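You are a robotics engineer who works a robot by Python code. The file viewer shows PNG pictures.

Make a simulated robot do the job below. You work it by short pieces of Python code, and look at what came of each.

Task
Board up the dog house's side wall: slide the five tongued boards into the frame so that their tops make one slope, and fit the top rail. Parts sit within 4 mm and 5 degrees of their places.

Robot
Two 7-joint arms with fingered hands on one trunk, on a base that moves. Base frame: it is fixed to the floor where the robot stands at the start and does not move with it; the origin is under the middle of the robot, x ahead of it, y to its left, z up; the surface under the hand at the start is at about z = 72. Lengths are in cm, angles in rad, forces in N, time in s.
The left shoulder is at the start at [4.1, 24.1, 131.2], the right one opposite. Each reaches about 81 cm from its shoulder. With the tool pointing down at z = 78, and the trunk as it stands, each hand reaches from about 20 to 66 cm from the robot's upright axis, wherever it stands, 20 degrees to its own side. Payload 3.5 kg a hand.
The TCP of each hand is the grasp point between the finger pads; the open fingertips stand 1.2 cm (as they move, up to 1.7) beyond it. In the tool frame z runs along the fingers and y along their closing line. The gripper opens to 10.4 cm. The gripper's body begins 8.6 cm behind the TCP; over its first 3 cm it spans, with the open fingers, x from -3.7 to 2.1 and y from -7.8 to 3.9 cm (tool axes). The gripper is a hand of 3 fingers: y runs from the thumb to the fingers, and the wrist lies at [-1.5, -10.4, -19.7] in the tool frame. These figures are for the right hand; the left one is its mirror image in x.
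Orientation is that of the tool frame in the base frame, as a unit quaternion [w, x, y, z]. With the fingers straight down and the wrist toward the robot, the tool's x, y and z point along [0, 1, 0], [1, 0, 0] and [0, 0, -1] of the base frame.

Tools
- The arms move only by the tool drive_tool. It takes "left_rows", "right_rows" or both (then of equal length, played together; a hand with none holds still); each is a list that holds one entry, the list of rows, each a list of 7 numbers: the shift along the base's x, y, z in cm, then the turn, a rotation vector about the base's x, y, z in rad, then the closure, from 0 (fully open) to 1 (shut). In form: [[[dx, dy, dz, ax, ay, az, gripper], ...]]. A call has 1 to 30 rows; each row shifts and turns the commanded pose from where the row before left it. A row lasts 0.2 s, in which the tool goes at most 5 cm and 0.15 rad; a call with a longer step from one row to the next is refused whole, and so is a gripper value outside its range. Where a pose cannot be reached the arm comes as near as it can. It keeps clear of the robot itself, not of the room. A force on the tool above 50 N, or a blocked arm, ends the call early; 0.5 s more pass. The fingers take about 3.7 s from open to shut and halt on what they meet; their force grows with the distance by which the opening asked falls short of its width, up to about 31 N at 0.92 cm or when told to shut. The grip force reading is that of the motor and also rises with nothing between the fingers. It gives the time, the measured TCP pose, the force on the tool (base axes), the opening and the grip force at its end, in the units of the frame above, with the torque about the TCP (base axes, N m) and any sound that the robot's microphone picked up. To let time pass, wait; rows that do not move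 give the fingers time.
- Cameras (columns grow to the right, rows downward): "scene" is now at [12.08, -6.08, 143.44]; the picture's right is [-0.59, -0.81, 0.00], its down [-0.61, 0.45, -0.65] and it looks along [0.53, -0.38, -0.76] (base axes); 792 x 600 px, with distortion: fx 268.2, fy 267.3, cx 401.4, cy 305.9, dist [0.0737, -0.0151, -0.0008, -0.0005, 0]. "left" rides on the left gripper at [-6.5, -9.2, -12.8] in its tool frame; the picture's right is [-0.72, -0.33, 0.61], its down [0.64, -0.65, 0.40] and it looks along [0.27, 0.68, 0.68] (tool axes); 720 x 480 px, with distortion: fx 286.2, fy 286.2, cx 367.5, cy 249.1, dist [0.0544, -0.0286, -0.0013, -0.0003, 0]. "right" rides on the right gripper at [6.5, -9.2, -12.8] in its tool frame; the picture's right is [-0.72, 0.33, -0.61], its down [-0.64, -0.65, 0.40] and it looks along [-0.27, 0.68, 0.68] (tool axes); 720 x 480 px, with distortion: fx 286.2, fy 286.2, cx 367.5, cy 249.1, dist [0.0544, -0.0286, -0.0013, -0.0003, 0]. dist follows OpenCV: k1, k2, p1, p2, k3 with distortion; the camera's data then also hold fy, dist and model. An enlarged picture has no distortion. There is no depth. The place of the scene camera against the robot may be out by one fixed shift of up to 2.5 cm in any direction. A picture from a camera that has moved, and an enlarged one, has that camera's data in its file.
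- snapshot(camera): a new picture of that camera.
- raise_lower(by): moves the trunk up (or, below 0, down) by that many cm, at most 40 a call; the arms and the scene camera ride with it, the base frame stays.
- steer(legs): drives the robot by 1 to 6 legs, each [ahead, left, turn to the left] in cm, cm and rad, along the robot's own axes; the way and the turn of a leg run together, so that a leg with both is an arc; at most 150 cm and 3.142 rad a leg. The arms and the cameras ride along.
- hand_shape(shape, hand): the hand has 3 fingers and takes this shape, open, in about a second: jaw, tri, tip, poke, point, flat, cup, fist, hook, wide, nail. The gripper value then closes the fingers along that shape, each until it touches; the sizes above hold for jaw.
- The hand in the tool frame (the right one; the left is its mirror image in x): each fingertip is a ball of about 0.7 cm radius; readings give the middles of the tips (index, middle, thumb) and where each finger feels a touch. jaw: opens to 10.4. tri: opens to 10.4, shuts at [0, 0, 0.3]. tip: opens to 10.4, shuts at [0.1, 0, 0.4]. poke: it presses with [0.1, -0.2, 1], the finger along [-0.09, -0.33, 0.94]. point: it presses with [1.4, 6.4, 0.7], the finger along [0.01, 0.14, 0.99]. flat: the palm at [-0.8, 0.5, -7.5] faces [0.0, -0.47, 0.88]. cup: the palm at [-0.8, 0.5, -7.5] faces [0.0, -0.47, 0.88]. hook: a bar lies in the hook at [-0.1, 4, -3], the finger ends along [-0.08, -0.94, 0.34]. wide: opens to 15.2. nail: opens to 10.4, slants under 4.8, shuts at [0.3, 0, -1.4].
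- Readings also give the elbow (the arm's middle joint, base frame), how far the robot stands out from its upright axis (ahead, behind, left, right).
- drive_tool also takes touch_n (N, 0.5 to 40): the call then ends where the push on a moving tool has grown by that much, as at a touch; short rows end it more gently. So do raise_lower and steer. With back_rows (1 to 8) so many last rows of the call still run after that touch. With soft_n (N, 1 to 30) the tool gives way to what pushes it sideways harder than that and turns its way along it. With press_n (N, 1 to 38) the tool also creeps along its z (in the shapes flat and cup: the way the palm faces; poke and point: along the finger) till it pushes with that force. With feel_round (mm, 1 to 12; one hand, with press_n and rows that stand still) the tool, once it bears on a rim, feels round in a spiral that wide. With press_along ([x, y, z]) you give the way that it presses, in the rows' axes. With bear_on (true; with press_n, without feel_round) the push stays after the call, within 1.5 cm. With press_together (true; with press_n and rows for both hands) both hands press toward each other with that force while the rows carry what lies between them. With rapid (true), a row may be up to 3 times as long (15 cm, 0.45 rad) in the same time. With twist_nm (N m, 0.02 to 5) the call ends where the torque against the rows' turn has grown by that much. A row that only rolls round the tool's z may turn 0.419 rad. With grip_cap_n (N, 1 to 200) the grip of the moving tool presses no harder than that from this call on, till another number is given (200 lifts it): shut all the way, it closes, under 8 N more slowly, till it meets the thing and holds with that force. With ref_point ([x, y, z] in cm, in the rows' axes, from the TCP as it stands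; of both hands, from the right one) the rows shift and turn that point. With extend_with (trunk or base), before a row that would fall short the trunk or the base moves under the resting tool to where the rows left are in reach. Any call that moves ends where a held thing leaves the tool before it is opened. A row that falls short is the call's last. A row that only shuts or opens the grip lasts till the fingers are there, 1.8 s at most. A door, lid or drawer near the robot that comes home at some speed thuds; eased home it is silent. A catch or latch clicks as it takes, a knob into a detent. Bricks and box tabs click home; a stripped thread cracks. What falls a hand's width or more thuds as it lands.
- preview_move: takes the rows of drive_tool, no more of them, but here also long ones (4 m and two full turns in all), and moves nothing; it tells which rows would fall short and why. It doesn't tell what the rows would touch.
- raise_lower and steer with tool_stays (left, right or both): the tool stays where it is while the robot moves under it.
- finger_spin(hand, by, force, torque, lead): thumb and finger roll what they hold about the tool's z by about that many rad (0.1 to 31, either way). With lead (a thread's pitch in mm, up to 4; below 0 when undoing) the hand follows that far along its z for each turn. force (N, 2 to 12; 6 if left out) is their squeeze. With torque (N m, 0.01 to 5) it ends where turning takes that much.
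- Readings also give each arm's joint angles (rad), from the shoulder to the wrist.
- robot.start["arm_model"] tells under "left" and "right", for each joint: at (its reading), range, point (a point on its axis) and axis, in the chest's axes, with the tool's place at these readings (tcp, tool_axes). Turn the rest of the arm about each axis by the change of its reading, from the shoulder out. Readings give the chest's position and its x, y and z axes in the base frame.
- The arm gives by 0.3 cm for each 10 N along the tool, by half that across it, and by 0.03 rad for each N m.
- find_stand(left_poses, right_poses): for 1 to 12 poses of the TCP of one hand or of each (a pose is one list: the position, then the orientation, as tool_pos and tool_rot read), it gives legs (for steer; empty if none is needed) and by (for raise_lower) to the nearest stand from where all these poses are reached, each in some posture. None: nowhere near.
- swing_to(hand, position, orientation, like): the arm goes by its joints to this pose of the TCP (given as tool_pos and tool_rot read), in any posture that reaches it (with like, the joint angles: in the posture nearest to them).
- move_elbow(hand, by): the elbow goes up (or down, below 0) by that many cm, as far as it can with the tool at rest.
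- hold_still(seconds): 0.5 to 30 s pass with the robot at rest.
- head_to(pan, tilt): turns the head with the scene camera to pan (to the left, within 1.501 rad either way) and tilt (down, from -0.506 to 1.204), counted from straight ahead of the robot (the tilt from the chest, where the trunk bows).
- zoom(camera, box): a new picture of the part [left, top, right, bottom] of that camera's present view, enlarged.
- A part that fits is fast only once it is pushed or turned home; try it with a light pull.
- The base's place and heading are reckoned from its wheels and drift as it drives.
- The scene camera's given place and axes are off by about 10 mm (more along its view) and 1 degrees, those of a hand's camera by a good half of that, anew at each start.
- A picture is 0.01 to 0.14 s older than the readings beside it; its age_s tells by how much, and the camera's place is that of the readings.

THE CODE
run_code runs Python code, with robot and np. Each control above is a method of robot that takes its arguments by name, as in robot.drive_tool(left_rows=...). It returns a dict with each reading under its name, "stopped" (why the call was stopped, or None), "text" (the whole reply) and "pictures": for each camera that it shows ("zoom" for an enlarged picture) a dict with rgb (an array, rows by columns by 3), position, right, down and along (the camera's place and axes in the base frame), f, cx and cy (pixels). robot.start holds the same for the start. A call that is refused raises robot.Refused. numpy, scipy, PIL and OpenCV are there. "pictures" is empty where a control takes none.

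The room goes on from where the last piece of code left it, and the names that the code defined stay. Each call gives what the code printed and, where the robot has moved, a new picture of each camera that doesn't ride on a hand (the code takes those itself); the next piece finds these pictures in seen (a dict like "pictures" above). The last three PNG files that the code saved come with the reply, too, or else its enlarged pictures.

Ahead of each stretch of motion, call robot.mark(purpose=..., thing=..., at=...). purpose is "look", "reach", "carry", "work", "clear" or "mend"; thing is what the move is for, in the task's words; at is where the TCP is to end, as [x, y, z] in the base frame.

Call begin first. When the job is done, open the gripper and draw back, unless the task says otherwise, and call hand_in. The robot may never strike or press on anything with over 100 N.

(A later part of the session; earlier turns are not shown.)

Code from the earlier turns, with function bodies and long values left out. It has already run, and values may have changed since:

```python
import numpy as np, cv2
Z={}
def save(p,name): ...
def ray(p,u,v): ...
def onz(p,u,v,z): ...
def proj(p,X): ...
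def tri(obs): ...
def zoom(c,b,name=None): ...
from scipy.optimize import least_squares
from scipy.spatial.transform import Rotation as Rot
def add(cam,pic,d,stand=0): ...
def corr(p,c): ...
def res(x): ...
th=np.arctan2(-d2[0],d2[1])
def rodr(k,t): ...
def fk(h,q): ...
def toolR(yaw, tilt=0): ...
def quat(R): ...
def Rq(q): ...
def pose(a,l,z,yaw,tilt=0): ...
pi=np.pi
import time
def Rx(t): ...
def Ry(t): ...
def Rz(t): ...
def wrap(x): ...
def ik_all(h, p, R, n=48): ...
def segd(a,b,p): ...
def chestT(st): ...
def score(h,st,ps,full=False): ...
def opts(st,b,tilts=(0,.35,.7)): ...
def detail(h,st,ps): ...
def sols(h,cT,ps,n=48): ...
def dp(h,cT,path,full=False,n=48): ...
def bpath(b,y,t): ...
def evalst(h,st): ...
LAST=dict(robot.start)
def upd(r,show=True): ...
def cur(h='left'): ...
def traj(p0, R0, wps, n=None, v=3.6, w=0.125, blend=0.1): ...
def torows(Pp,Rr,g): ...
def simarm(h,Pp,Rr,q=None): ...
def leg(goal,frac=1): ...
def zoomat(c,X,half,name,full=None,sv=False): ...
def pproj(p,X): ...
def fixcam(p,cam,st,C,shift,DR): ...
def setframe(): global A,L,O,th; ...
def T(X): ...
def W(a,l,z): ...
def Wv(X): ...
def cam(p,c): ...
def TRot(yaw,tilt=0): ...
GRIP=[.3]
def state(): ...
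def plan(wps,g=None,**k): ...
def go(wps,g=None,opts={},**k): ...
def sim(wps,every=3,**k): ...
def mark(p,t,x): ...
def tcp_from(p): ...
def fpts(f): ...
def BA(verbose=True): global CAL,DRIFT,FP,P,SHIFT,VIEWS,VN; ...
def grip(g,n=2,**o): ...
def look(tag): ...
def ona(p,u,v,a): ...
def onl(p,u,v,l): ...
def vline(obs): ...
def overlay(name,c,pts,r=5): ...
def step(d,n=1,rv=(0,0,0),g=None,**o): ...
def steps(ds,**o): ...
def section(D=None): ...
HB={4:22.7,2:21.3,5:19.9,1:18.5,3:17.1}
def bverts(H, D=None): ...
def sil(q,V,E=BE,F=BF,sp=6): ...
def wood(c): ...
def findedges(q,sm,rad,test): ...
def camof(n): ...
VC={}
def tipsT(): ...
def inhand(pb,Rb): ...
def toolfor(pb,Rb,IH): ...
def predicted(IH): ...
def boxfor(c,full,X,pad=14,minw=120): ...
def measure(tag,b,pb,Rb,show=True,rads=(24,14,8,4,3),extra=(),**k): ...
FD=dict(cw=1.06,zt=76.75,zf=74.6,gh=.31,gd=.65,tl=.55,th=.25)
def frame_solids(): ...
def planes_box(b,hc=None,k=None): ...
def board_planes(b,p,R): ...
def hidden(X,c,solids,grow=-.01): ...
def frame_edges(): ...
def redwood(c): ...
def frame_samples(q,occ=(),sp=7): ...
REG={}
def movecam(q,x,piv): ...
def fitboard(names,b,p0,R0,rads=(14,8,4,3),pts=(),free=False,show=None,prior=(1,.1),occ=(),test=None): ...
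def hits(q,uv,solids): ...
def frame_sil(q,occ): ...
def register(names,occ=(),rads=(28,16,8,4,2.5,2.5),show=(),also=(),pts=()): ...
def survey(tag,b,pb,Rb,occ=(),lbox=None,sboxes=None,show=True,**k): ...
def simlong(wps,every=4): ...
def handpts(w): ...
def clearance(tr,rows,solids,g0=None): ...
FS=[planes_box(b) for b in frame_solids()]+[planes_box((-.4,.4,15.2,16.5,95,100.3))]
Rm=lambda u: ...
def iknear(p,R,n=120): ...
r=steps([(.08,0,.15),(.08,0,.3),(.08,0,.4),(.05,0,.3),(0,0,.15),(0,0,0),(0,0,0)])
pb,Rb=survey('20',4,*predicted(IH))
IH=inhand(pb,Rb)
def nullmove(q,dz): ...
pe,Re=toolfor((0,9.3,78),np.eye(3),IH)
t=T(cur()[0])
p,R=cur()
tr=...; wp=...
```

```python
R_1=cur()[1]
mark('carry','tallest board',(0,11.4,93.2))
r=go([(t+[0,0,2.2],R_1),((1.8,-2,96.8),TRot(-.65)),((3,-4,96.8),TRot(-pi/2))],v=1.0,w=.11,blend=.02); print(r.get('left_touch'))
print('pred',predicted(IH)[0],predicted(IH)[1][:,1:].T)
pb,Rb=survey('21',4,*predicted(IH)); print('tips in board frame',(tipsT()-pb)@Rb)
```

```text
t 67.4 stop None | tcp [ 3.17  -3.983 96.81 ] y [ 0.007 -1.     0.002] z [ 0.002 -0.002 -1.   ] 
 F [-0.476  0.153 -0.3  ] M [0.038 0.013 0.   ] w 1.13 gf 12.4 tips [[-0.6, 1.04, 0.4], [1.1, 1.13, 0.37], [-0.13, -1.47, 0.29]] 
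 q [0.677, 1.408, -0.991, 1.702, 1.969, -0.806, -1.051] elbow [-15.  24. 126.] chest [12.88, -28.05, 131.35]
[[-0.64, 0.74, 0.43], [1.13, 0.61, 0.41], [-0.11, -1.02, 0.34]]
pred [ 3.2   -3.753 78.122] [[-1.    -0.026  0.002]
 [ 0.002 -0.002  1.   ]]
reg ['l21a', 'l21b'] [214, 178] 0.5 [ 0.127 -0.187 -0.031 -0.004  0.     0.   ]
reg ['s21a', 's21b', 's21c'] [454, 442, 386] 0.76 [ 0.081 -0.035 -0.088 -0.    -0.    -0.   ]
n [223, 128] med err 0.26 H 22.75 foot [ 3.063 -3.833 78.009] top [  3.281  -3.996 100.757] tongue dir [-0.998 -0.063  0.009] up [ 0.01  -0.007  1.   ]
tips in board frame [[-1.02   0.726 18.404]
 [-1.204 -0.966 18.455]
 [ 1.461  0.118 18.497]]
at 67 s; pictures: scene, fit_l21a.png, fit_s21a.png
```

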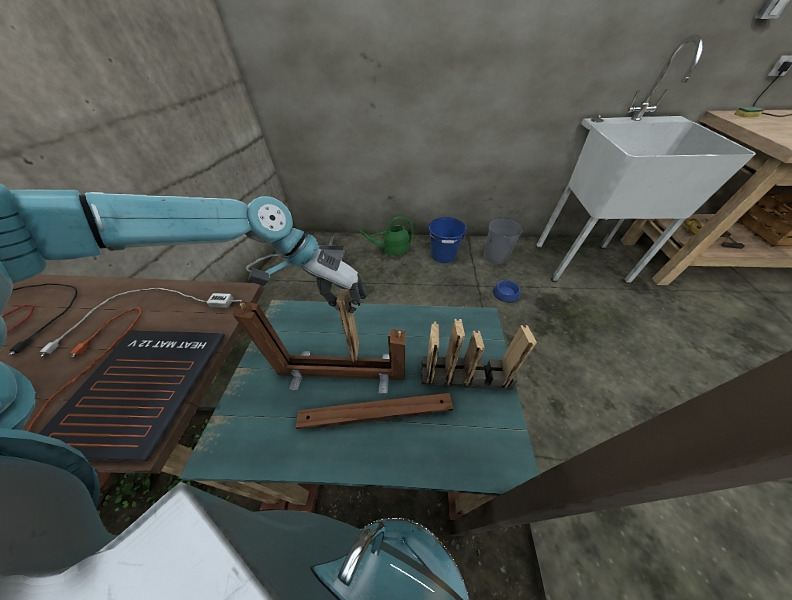

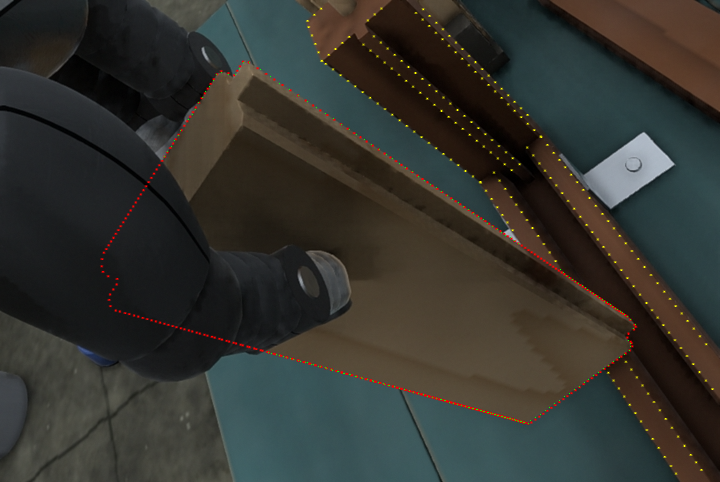

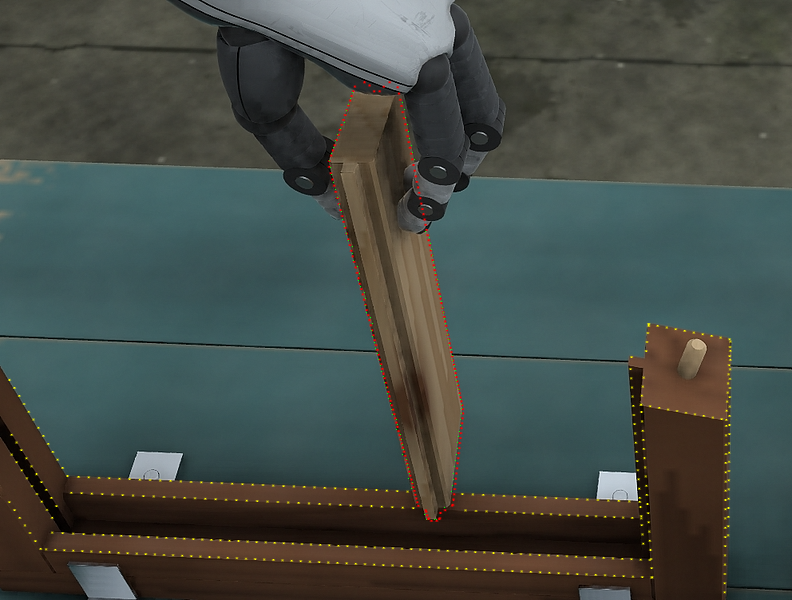

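```python
def plumb(Rb):
    y=Rb[:,1].copy(); y[2]=0; y/=np.linalg.norm(y); return np.array([np.cross(y,[0,0,1]),y,[0,0,1]]).T
IH2=inhand(pb,plumb(Rb)); IH=((IH[0]+IH2[0])/2,Rot.from_matrix([IH[1],IH2[1]]).mean().as_matrix())
pe,Re=toolfor((0,9.9,77.7),np.eye(3),IH); print(pe)
wp=[((.5,5,96.7),TRot(-pi+.45)),(pe,Re)]
print(clearance(*plan(wp,v=1.2,w=.11),FS))
r=go(wp,v=1.2,w=.11); print(r.get('left_touch'))
print('pred',predicted(IH)[0],predicted(IH)[1][:,1:].T)
pb,Rb=survey('22',4,*predicted(IH)); print('tips in board frame',(tipsT()-pb)@Rb)
```

```text
[-0.168  9.885 96.445]
[7.8 8.  8.2 8.6 9.  8.5 8.2 8.1 8.3 8.5 8.5 7.8 7.  6.2 5.3 4.1 3.2 2.8]
t 71.2 stop None | tcp [-0.273  9.755 96.51 ] y [-0.999  0.039 -0.003] z [ 0.002 -0.007 -1.   ] 
 F [ 0.124  0.254 -1.   ] M [0.   0.   0.01] w 0.95 gf 12.1 tips [[-0.6, 1.04, 0.4], [1.1, 1.13, 0.37], [-0.07, -1.48, 0.29]] 
 q [0.836, 1.292, -1.058, 1.403, 1.77, -1.822, -2.557] elbow [-13.  22. 124.] chest [12.93, -28.17, 131.16]
[[-0.64, 0.62, 0.46], [1.14, 0.54, 0.38], [0.03, -1.02, 0.27]]
pred [-0.002  9.7   77.767] [[ 0.001  1.    -0.004]
 [-0.005  0.004  1.   ]]
reg ['l22a', 'l22b'] [190, 214] 0.43 [-0.2   -0.388 -0.186 -0.    -0.003  0.004]
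reg ['s22a', 's22b', 's22c'] [350, 357, 361] 0.7 [ 0.073 -0.018 -0.08  -0.     0.    -0.   ]
n [27, 83] med err 0.25 H 22.75 foot [-0.055  9.973 77.746] top [ -0.025  10.161 100.495] tongue dir [-0.08   0.997 -0.008] up [0.001 0.008 1.   ]
tips in board frame [[-1.231  0.368 18.359]
 [-1.523 -1.309 18.386]
 [ 1.208 -0.458 18.477]]
at 71 s; pictures: scene, fit_l22a.png, fit_s22a.png
```

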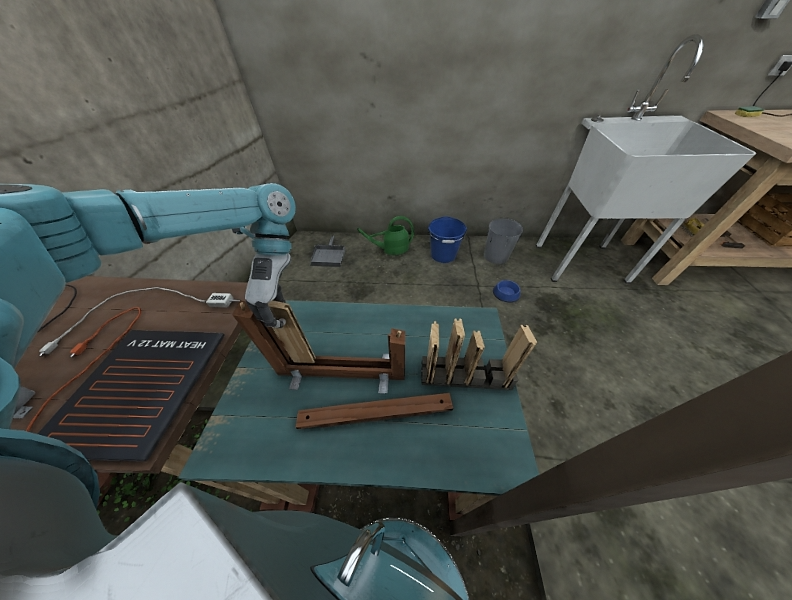

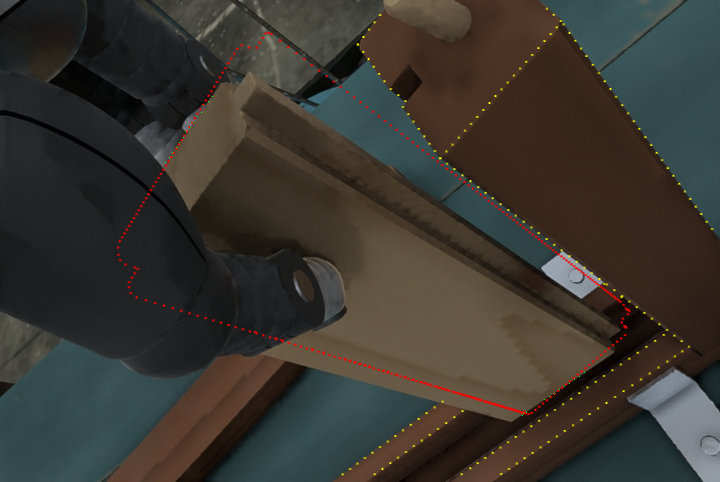

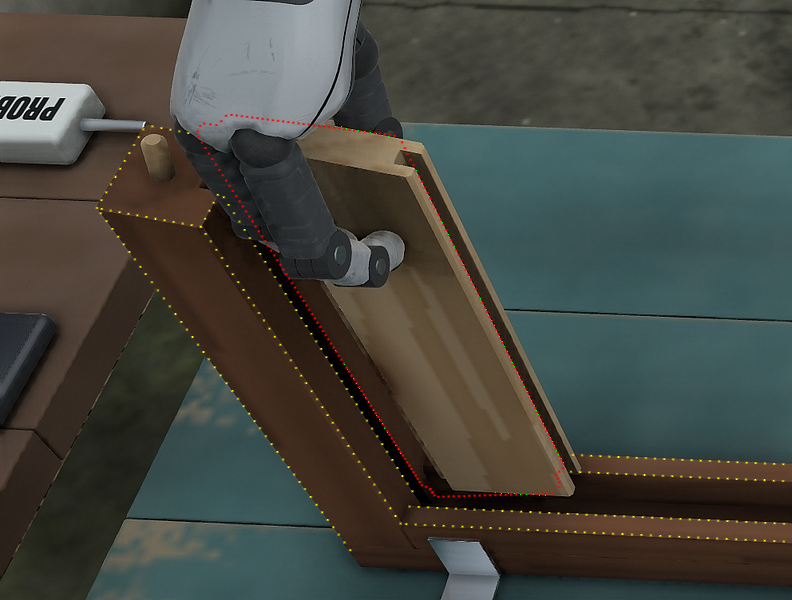

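```python
def regmove(name,pb,Rb):
    a_,b_=cam(Z[name],'left'),VC[name]; Ra,Rb_=[np.array([q['right'],q['down'],q['along']]).T for q in(a_,b_)]; D=Rb_@np.linalg.inv(Ra)
    return T(b_['position']+(Wv(pb)-a_['position'])@D.T),Rz(-th)@D@Rz(th)@Rb
def survey(tag,b,pb,Rb,occ=(),lbox=None,sboxes=None,show=True,held=True,**k):
    look(tag); V=pb+bverts(HB[b])@Rb.T
    Z['l'+tag+'a']=zoom('left',boxfor('left',Z['l'+tag],V,25))
    Z['l'+tag+'b']=zoom('left',lbox or [0,0,720,480])
    sb_=sboxes or [boxfor('scene',Z['s'+tag],V),[222,292,354,392],[300,300,432,400]]; sn=['s'+tag+x for x in 'abcd'[:len(sb_)]]
    for n,bx in zip(sn,sb_): Z[n]=zoom('scene',bx)
    o=board_planes(b,pb,Rb)+list(occ)
    register(['l'+tag+'a','l'+tag+'b'],o); register(sn,o)
    if held: pb,Rb=regmove('l'+tag+'a',pb,Rb)
    pb,Rb=fitboard(['l'+tag+'a',sn[0]],b,pb,Rb,show=['l'+tag+'a',sn[0]] if show else None,occ=occ,**k)
    print('tips in board frame',((regmove('l'+tag+'a',tipsT(),Rb)[0]-pb)@Rb).round(2).tolist())
    V=pb+bverts(HB[b])@Rb.T; print('tongue tip foot',V[[7,8]].mean(0),'top',V[[23,24]].mean(0),'groove foot',V[[1,14]].mean(0),'top',V[[17,30]].mean(0))
    return pb,Rb
pb,Rb=survey('22',4,*predicted(IH))
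```

```text
reg ['l22a', 'l22b'] [190, 215] 0.44 [-0.199 -0.388 -0.186 -0.    -0.003  0.004]
reg ['s22a', 's22b', 's22c'] [350, 358, 361] 0.71 [ 0.072 -0.016 -0.081 -0.     0.    -0.   ]
n [157, 174] med err 0.3 H 22.75 foot [-0.011  9.16  77.637] top [  0.03    9.367 100.386] tongue dir [ 0.008  1.    -0.009] up [0.002 0.009 1.   ]
tips in board frame [[-1.44, 0.62, 18.25], [-1.57, -1.08, 18.27], [1.07, 0.02, 18.37]]
tongue tip foot [ 0.016 12.495 77.606] top [  0.059  12.709 101.189] groove foot [-0.034  6.375 77.662] top [ 0.006  6.576 99.715]
at 71 s; pictures: fit_l22a.png, fit_s22a.png
```

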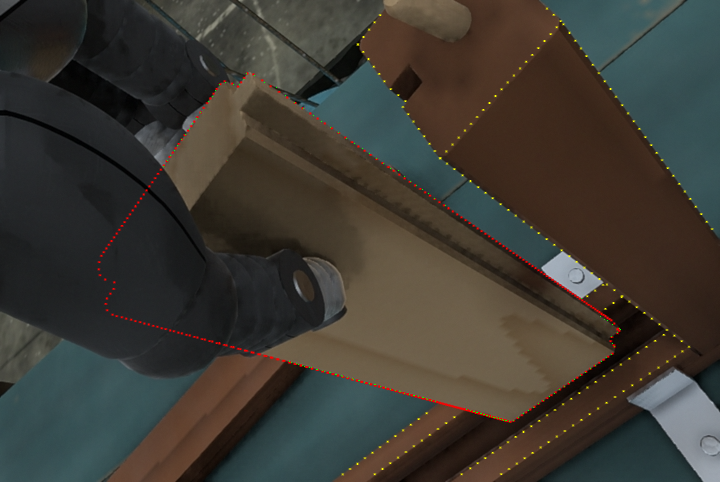

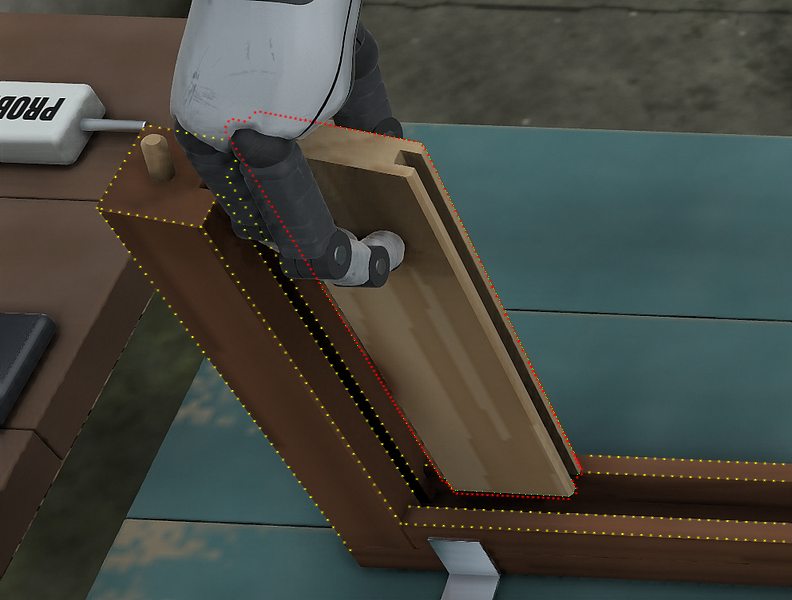

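```python
def moveboard(pb,Rb,wps,opts={},**k):
    # wps: (foot position, board rotation) in the frame's coordinates
    ih=inhand(pb,Rb); return go([toolfor(p_,R_,ih) for p_,R_ in wps],opts=opts,**k),ih
Rt_=Rx(-.014)
r,IH=moveboard(pb,Rb,[((-.01,9.9,76.9),Rt_),((-.01,10.2,75.1),Rt_)],v=.45,opts=dict(touch_n=2.5))
pb,Rb=survey('23',4,*predicted(IH),held=False)
```

```text
t 73.5 stop None | tcp [-0.084 11.079 93.85 ] y [-1.     0.028 -0.003] z [ 0.002 -0.007 -1.   ] 
 F [ 0.483 -0.785 -0.4  ] M [0.019 0.007 0.01 ] w 0.95 gf 12.0 tips [[-0.6, 1.04, 0.4], [1.1, 1.13, 0.37], [-0.07, -1.48, 0.29]] 
 q [0.789, 1.274, -1.072, 1.333, 1.751, -1.77, -2.62] elbow [-13.  21. 124.] chest [12.92, -28.17, 131.16]
reg ['l23a', 'l23b'] [221, 242] 0.52 [-0.189 -0.461 -0.036  0.    -0.002  0.005]
reg ['s23a', 's23b', 's23c'] [276, 295, 366] 0.87 [ 0.075 -0.024 -0.059  0.     0.    -0.001]
n [104, 160] med err 0.22 H 22.75 foot [ 0.106 10.475 75.091] top [ 0.051 10.613 97.841] tongue dir [ 0.034  0.999 -0.006] up [-0.002  0.006  1.   ]
tips in board frame [[-1.32, 0.56, 18.3], [-1.39, -1.14, 18.34], [1.2, 0.06, 18.42]]
tongue tip foot [ 0.221 13.808 75.071] top [ 0.164 13.951 98.655] groove foot [ 0.01   7.692 75.108] top [-0.043  7.826 97.161]
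at 74 s; pictures: scene, fit_l23a.png, fit_s23a.png
```

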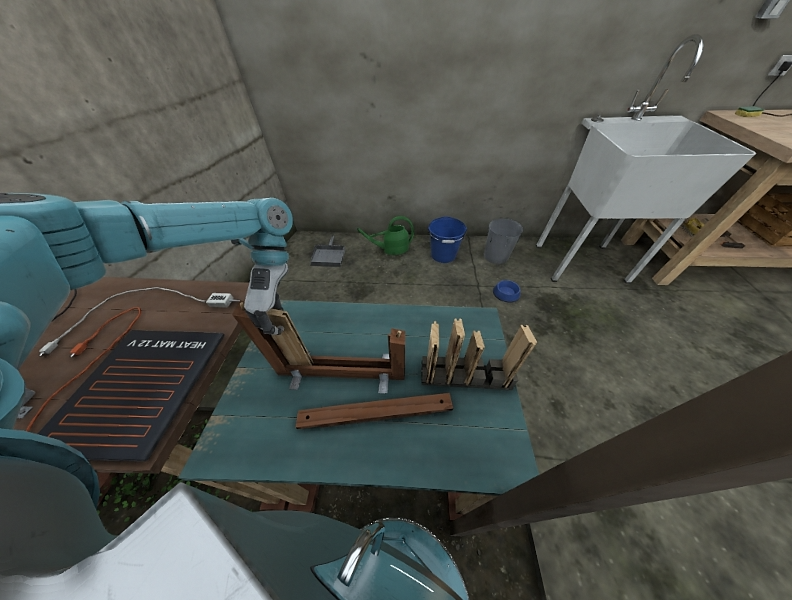

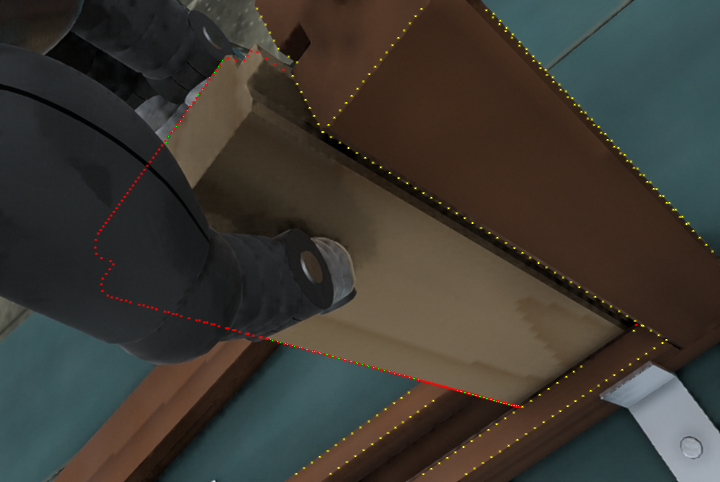

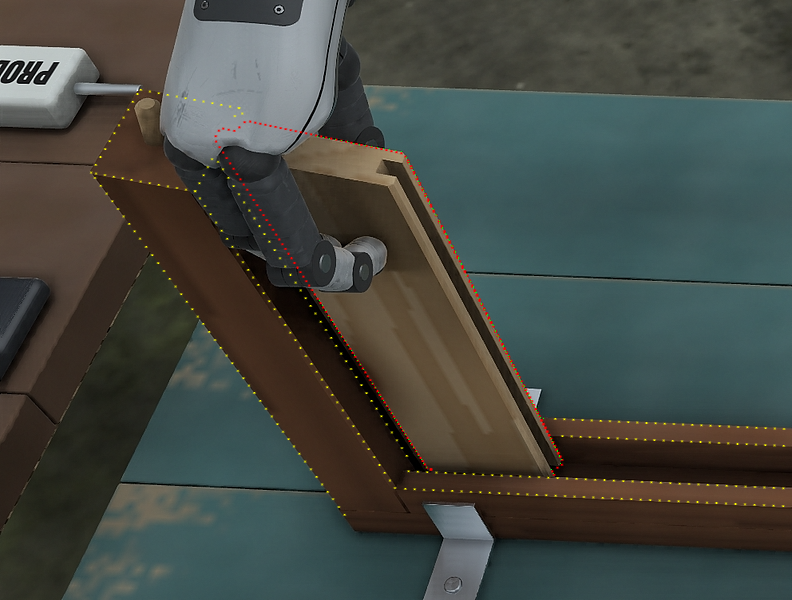

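```python
IH=inhand(pb,Rb)
def steps(ds,**o):
    rows=[[*map(float,np.array(d[:3],float)@Rz(th).T),*map(float,np.array(d[3:6] if len(d)>3 else (0,0,0),float)@Rz(th).T),float(GRIP[0])] for d in ds]
    r=upd(robot.drive_tool(left_rows=[rows],**o),False); state(); print(' touch',r.get('left_touch'),'mean F',None if r.get('left_mean force') is None else np.array(r['left_mean force'])@Rz(th),r.get('heard')); return r
r=steps([(-.06,0,0,0,0,.012),(-.05,.05,0,0,0,.012),(0,.1,0),(0,.15,0),(0,.15,0),(0,.15,0),(0,.1,0),(0,0,0),(0,0,0)],touch_n=2)
pb,Rb=survey('24',4,*predicted(IH),held=False)
def closeup(tag,X,c='left',half=None):
    return zoomat(c,Wv(X),half or (60 if c=='left' else 66),c[0]+tag+'z',Z[c[0]+tag],True)
closeup('24',(0,14,98));
```

```text
t 75.3 stop stopped in row 6 (left hand): the force on the tool changed by as much as was asked; the commanded pose now lies on the row's line, as far along as the tool got | tcp [-0.29  11.336 93.8  ] y [-1.     0.006 -0.004] z [ 0.004 -0.005 -1.   ] 
 F [-0.117 -0.887 -1.1  ] M [-0.007  0.019  0.02 ] w 0.95 gf 12.0 tips [[-0.6, 1.04, 0.4], [1.1, 1.13, 0.37], [-0.07, -1.48, 0.29]] 
 q [0.782, 1.283, -1.066, 1.333, 1.763, -1.763, -2.609] elbow [-13.  21. 124.] chest [12.92, -28.18, 131.16]
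 touch [[-0.56, 0.49, 0.39], [1.09, 0.61, 0.43], [0.01, -0.9, 0.32]] mean F None None
reg ['l24a', 'l24b'] [190, 227] 0.49 [-0.195 -0.564 -0.136  0.001 -0.003  0.004]
reg ['s24a', 's24b', 's24c'] [269, 283, 365] 0.92 [ 0.075 -0.019 -0.052  0.     0.    -0.001]
n [106, 159] med err 0.26 H 22.75 foot [ 0.183 10.845 75.141] top [-0.046 10.699 97.89 ] tongue dir [0.017 1.    0.007] up [-0.01  -0.006  1.   ]
tips in board frame [[-1.47, 0.6, 18.09], [-1.53, -1.11, 18.14], [1.06, 0.11, 18.2]]
tongue tip foot [ 0.241 14.18  75.163] top [ 0.003 14.028 98.745] groove foot [ 0.135  8.061 75.123] top [-0.087  7.919 97.175]
at 75 s; pictures: scene, fit_l24a.png, fit_s24a.png, l24z.png
```

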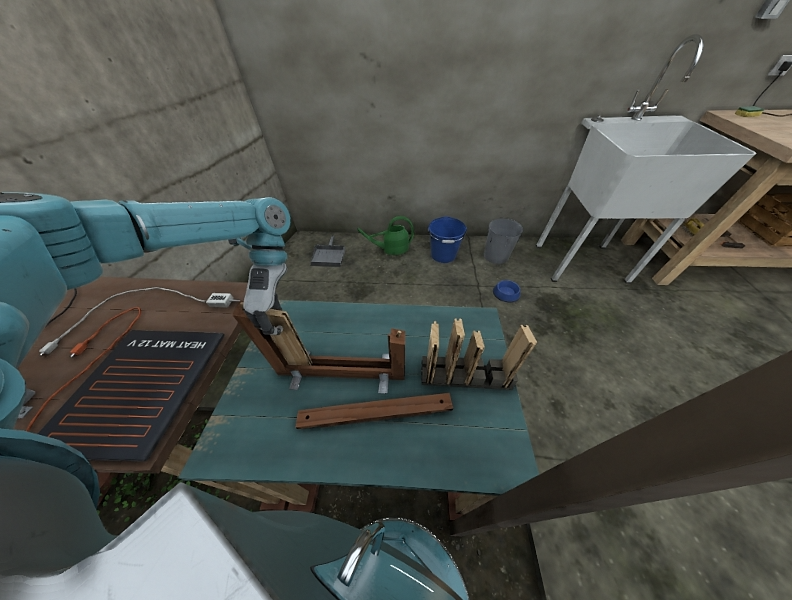

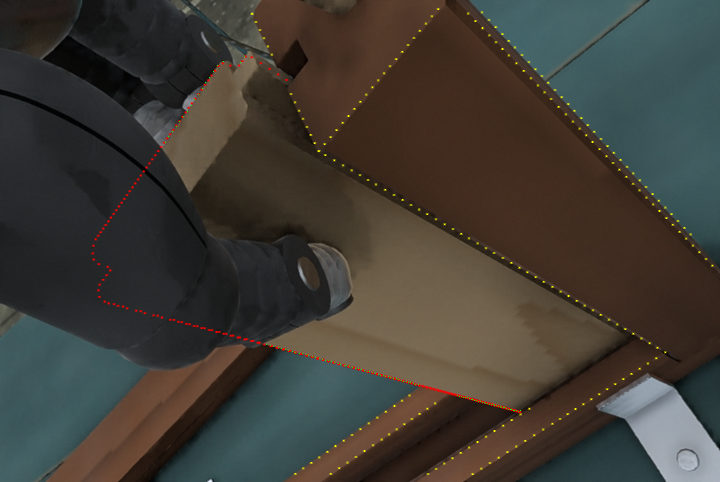

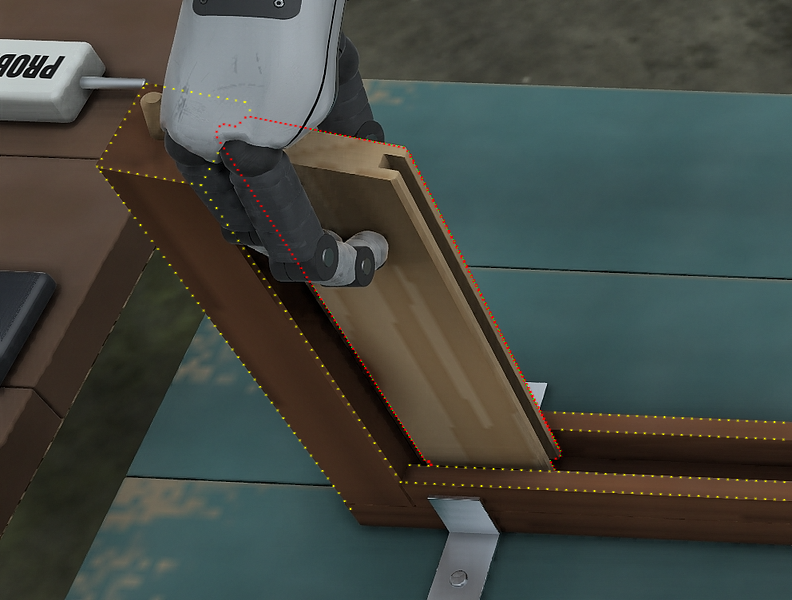

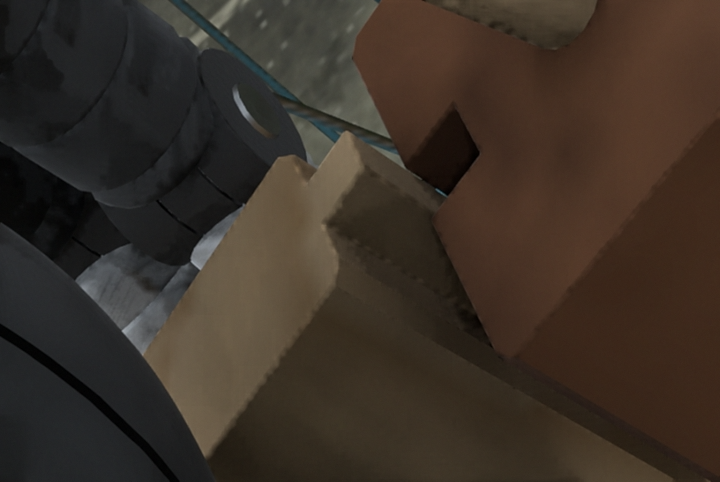

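```python
Z['l24c']=zoomat('left',W(0,11,77),60,'l24c',Z['l24']); Z['l24d']=zoomat('left',W(0,14.5,98),100,'l24d',Z['l24'])
def bright(n,g=.6,box=None,k=1):
    im=(255*(Z[n]['rgb']/255.)**g).astype(np.uint8)
    if box: im=im[box[1]:box[3],box[0]:box[2]]
    if k!=1: im=cv2.resize(im,None,fx=k,fy=k,interpolation=cv2.INTER_CUBIC)
    save(im,'b_'+n)
bright('l24c'); bright('l24d'); bright('s24a',box=(340,350,620,550),k=3)
```

```text
at 75 s; pictures: b_l24c.png, b_l24d.png, b_s24a.png
```

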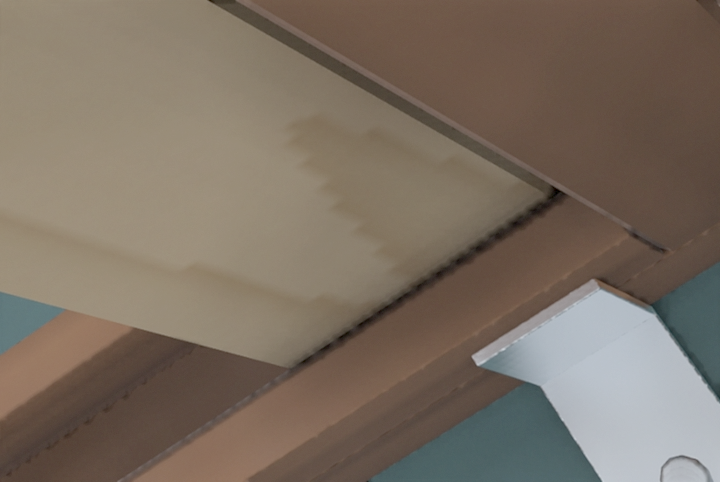

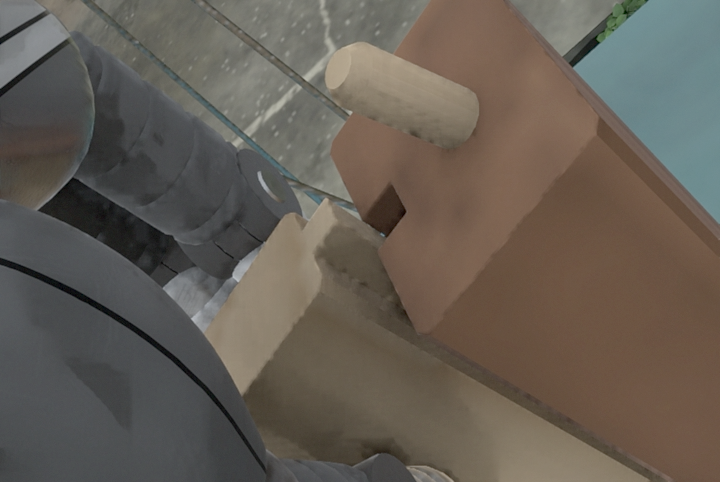

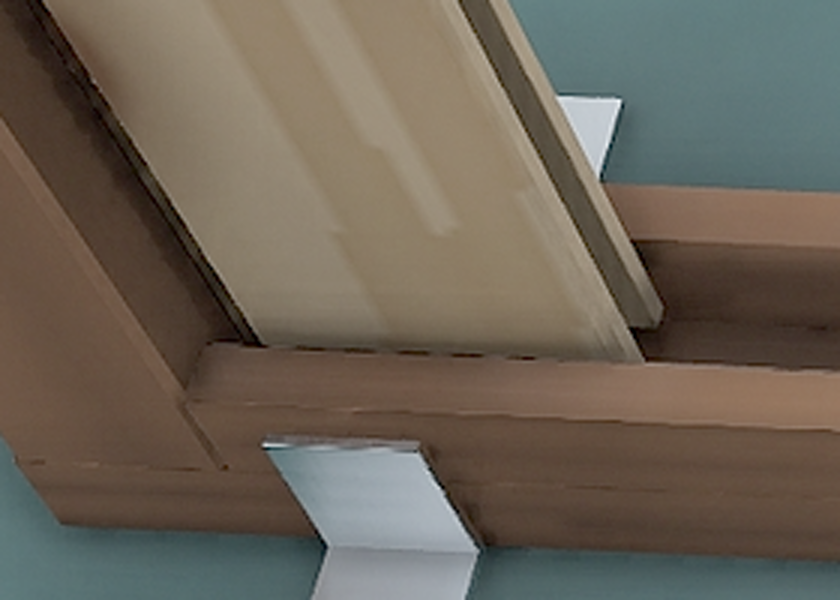

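```python
FD.update(Wh=14.1,pw=3.4,pd=2.0,bv=.16,hc=FP['hc'],k=.25)
def frame_solids():
    Wh,pw,pd,cw,zt,zf,gh,gd,tl,t_=[FD[x] for x in('Wh','pw','pd','cw','zt','zf','gh','gd','tl','th')]; z0=FP['z0']
    return [(-pd,pd,-Wh-pw,Wh+pw,z0,zf),(-pd,-cw,-Wh,Wh,zf,zt),(cw,pd,-Wh,Wh,zf,zt),(-pd,pd,Wh+gd,Wh+pw,zf,None,1),(-pd,-gh,Wh,Wh+gd+.1,zf,None,1),(gh,pd,Wh,Wh+gd+.1,zf,None,1),(-pd,pd,-Wh-pw,-Wh,zf,None,-1),(-t_,t_,-Wh-.1,-Wh+tl,zf,None)]
def planes_box(b,hc=None,k=None):
    hc=FD['hc'] if hc is None else hc; k=FD['k'] if k is None else k
    pl=[[-1,0,0,-b[0]],[1,0,0,b[1]],[0,-1,0,-b[2]],[0,1,0,b[3]],[0,0,-1,-b[4]],[0,0,1,b[5]] if b[5] is not None else [0,-k,1,hc]]
    if len(b)>6:
        lc=b[6]*(FD['Wh']+FD['pw']/2)
        pl+=[np.array([sa,sl,0,FD['pd']+FD['pw']/2-FD['bv']+sl*lc])*.7071 for sa in(1,-1) for sl in(1,-1)]
    return np.array(pl,float)
def frame_edges():
    Wh,pw,pd,cw,zt,zf,gh,gd,tl,t_,bv,hc,k=[FD[x] for x in('Wh','pw','pd','cw','zt','zf','gh','gd','tl','th','bv','hc','k')]
    top=lambda a,l:(a,l,hc+k*l); E=[]; ver=lambda a,l,z:((a,l,z),top(a,l))
    for s_ in(1,-1):
        for g in(-1,1): E+=[ver(g*pd,s_*(Wh+pw-bv),zf),ver(g*(pd-bv),s_*(Wh+pw),zf),ver(g*pd,s_*(Wh+bv),zt),ver(g*(pd-bv),s_*Wh,zt),(top(g*pd,s_*(Wh+bv)),top(g*pd,s_*(Wh+pw-bv))),(top(g*(pd-bv),s_*Wh),top(g*gh,s_*Wh))]
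        E+=[(top(bv-pd,s_*(Wh+pw)),top(pd-bv,s_*(Wh+pw)))]
        E+=[ver(s_*gh,Wh,zt),ver(s_*t_,-Wh+tl,zt),((s_*pd,-Wh,zt),(s_*pd,Wh,zt)),((s_*cw,-Wh,zt),(s_*cw,Wh,zt)),(top(s_*gh,Wh),top(s_*gh,Wh+gd)),(top(s_*t_,-Wh),top(s_*t_,-Wh+tl))]
    E+=[(top(-gh,Wh+gd),top(gh,Wh+gd)),(top(-t_,-Wh+tl),top(t_,-Wh+tl))]
    return np.array(E,float).reshape(-1,3)
BP={'15':(np.array([.09,2.98,78.68]),Rz(pi+.02)),'18':(np.array([-.08,2.9,74.5]),Rz(pi+.016)),'20':(np.array([.03,2.85,75.77]),Rz(pi+.03)),'21':(np.array([3.06,-3.83,78.0]),Rz(pi/2+.06)),'22':(np.array([0,9.2,77.64]),np.eye(3)),'24':(pb,Rb)}
GR=[(['l7c','l7d'],None),(['s6a'],None),(['l15b'],'15'),(['s15b','s15c'],'15'),(['l18a','l18b'],'18'),(['l20a','l20b'],'20'),(['l21a','l21b'],'21'),(['s21b','s21c'],'21'),(['l22a','l22b'],'22'),(['l24c','l24d','l24b'],'24')]
for n,st_ in(('l2b',1),('l2c',1),('l3c',3)):
    q=dict(Z[n]); dr=DRIFT[st_]; q['position']=Rz(dr[2])@q['position']+[dr[0],dr[1],0]
    for k in('right','down','along'): q[k]=Rz(dr[2])@q[k]
    Z[n+'_']=q
GR+=[(['l2b_','l2c_'],None),(['l3c_'],None)]
keys=['Wh','pw','pd','bv','k','cw','zt','gh','gd','tl','th']
t0=time.time()
for it in range(2):
    xs=[register(ns,board_planes(4,*BP[b]) if b else ()) for ns,b in GR]; f0=np.array([FD[k] for k in keys])
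    DATA=[[(cam(Z[n],'left' if n[0]=='l' else 'scene'),list(map(np.array,zip(*REG[n])))) for n in ns if REG[n]] for ns,b in GR]
    def res(x):
        FD.update(zip(keys,x[:len(keys)])); V=Wv(frame_edges()); r=[(x[:len(keys)]-f0)/.05]
        for (ns,b),dd,xv in zip(GR,DATA,x[len(keys):].reshape(-1,6)):
            r.append(xv/(np.array([.2]*3+[.007]*3) if ns[0][0]=='l' else np.array([.1]*3+[.001]*3))*2.5)
            for q,(I,J,t_,pt,n) in dd:
                e=((pproj(movecam(q,xv,q['position']),V[I]+t_[:,None]*(V[J]-V[I]))-pt)*n).sum(1); r.append(np.sign(e)*np.sqrt(np.log1p(e**2)))
        return np.concatenate(r)
    sol=least_squares(res,np.r_[f0,np.ravel(xs)],x_scale='jac'); res(sol.x); print({k:round(float(FD[k]),3) for k in keys},time.time()-t0)
register(['l24c','l24d','l24b'],board_planes(4,pb,Rb),show=['l24c','l24d'],also=['l24a','l24z']); register(['s24a','s24b','s24c'],board_planes(4,pb,Rb),show=['s24a']);
```

```text
reg ['l7c', 'l7d'] [104, 62] 0.26 [-0.038  0.007 -0.053  0.001 -0.002  0.   ]
reg ['s6a'] [577] 0.23 [ 0.02  -0.1    0.005 -0.    -0.    -0.001]
reg ['l15b'] [523] 0.22 [ 0.1   -0.16   0.511 -0.    -0.006 -0.002]
reg ['s15b', 's15c'] [427, 336] 0.32 [ 0.042 -0.026 -0.054 -0.    -0.    -0.001]
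reg ['l18a', 'l18b'] [276, 313] 0.42 [-0.112 -0.052  0.048  0.     0.001 -0.   ]
reg ['l20a', 'l20b'] [226, 375] 0.37 [-0.159 -0.061  0.158 -0.001  0.    -0.001]
reg ['l21a', 'l21b'] [243, 198] 0.24 [ 0.144 -0.008  0.176 -0.003  0.001 -0.001]
reg ['s21b', 's21c'] [539, 422] 0.37 [ 0.045 -0.029 -0.053 -0.    -0.    -0.001]
reg ['l22a', 'l22b'] [248, 264] 0.3 [-0.016 -0.424 -0.006  0.001 -0.001  0.001]
reg ['l24c', 'l24d', 'l24b'] [178, 144, 260] 0.37 [ 0.009 -0.538  0.014  0.001  0.001  0.001]
reg ['l2b_', 'l2c_'] [215, 268] 0.34 [ 0.025 -0.049 -0.038  0.001 -0.001 -0.001]
reg ['l3c_'] [252] 0.4 [-0.106 -0.018  0.155 -0.    -0.    -0.   ]
{'Wh': 14.139, 'pw': 3.385, 'pd': 1.985, 'bv': 0.142, 'k': 0.249, 'cw': 1.043, 'zt': 76.719, 'gh': 0.311, 'gd': 0.683, 'tl': 0.59, 'th': 0.245} 10.066146612167358
reg ['l7c', 'l7d'] [106, 61] 0.16 [ 0.002 -0.055 -0.032  0.    -0.002  0.002]
reg ['s6a'] [578] 0.14 [ 0.023 -0.064  0.002 -0.     0.    -0.001]
reg ['l15b'] [515] 0.16 [ 0.163 -0.169  0.478 -0.001 -0.004 -0.004]
reg ['s15b', 's15c'] [429, 338] 0.13 [ 0.011 -0.052  0.012 -0.    -0.    -0.001]
reg ['l18a', 'l18b'] [263, 312] 0.35 [-0.122 -0.069  0.065  0.     0.001  0.   ]
reg ['l20a', 'l20b'] [200, 376] 0.31 [-0.164 -0.069  0.183 -0.001  0.001 -0.001]
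reg ['l21a', 'l21b'] [253, 196] 0.23 [ 0.168 -0.116  0.05  -0.004  0.002 -0.001]
reg ['s21b', 's21c'] [541, 417] 0.15 [ 0.01  -0.052  0.012 -0.    -0.    -0.001]
reg ['l22a', 'l22b'] [239, 266] 0.22 [-0.05  -0.378 -0.031  0.    -0.001  0.002]
reg ['l24c', 'l24d', 'l24b'] [168, 164, 257] 0.38 [-0.008 -0.5   -0.009  0.001  0.001  0.001]
reg ['l2b_', 'l2c_'] [215, 297] 0.17 [ 0.028 -0.008  0.036  0.001 -0.    -0.001]
reg ['l3c_'] [265] 0.27 [-0.006 -0.065  0.079  0.     0.001 -0.001]
{'Wh': 14.142, 'pw': 3.385, 'pd': 1.985, 'bv': 0.14, 'k': 0.249, 'cw': 1.038, 'zt': 76.72, 'gh': 0.312, 'gd': 0.691, 'tl': 0.594, 'th': 0.244} 19.99288845062256
reg ['l24c', 'l24d', 'l24b'] [169, 163, 257] 0.36 [-0.001 -0.495 -0.014  0.001  0.001  0.001]
reg ['s24a', 's24b', 's24c'] [342, 357, 419] 0.18 [ 0.    -0.051  0.021 -0.    -0.    -0.001]
at 75 s; pictures: reg_l24c.png, reg_l24d.png, reg_s24a.png
```

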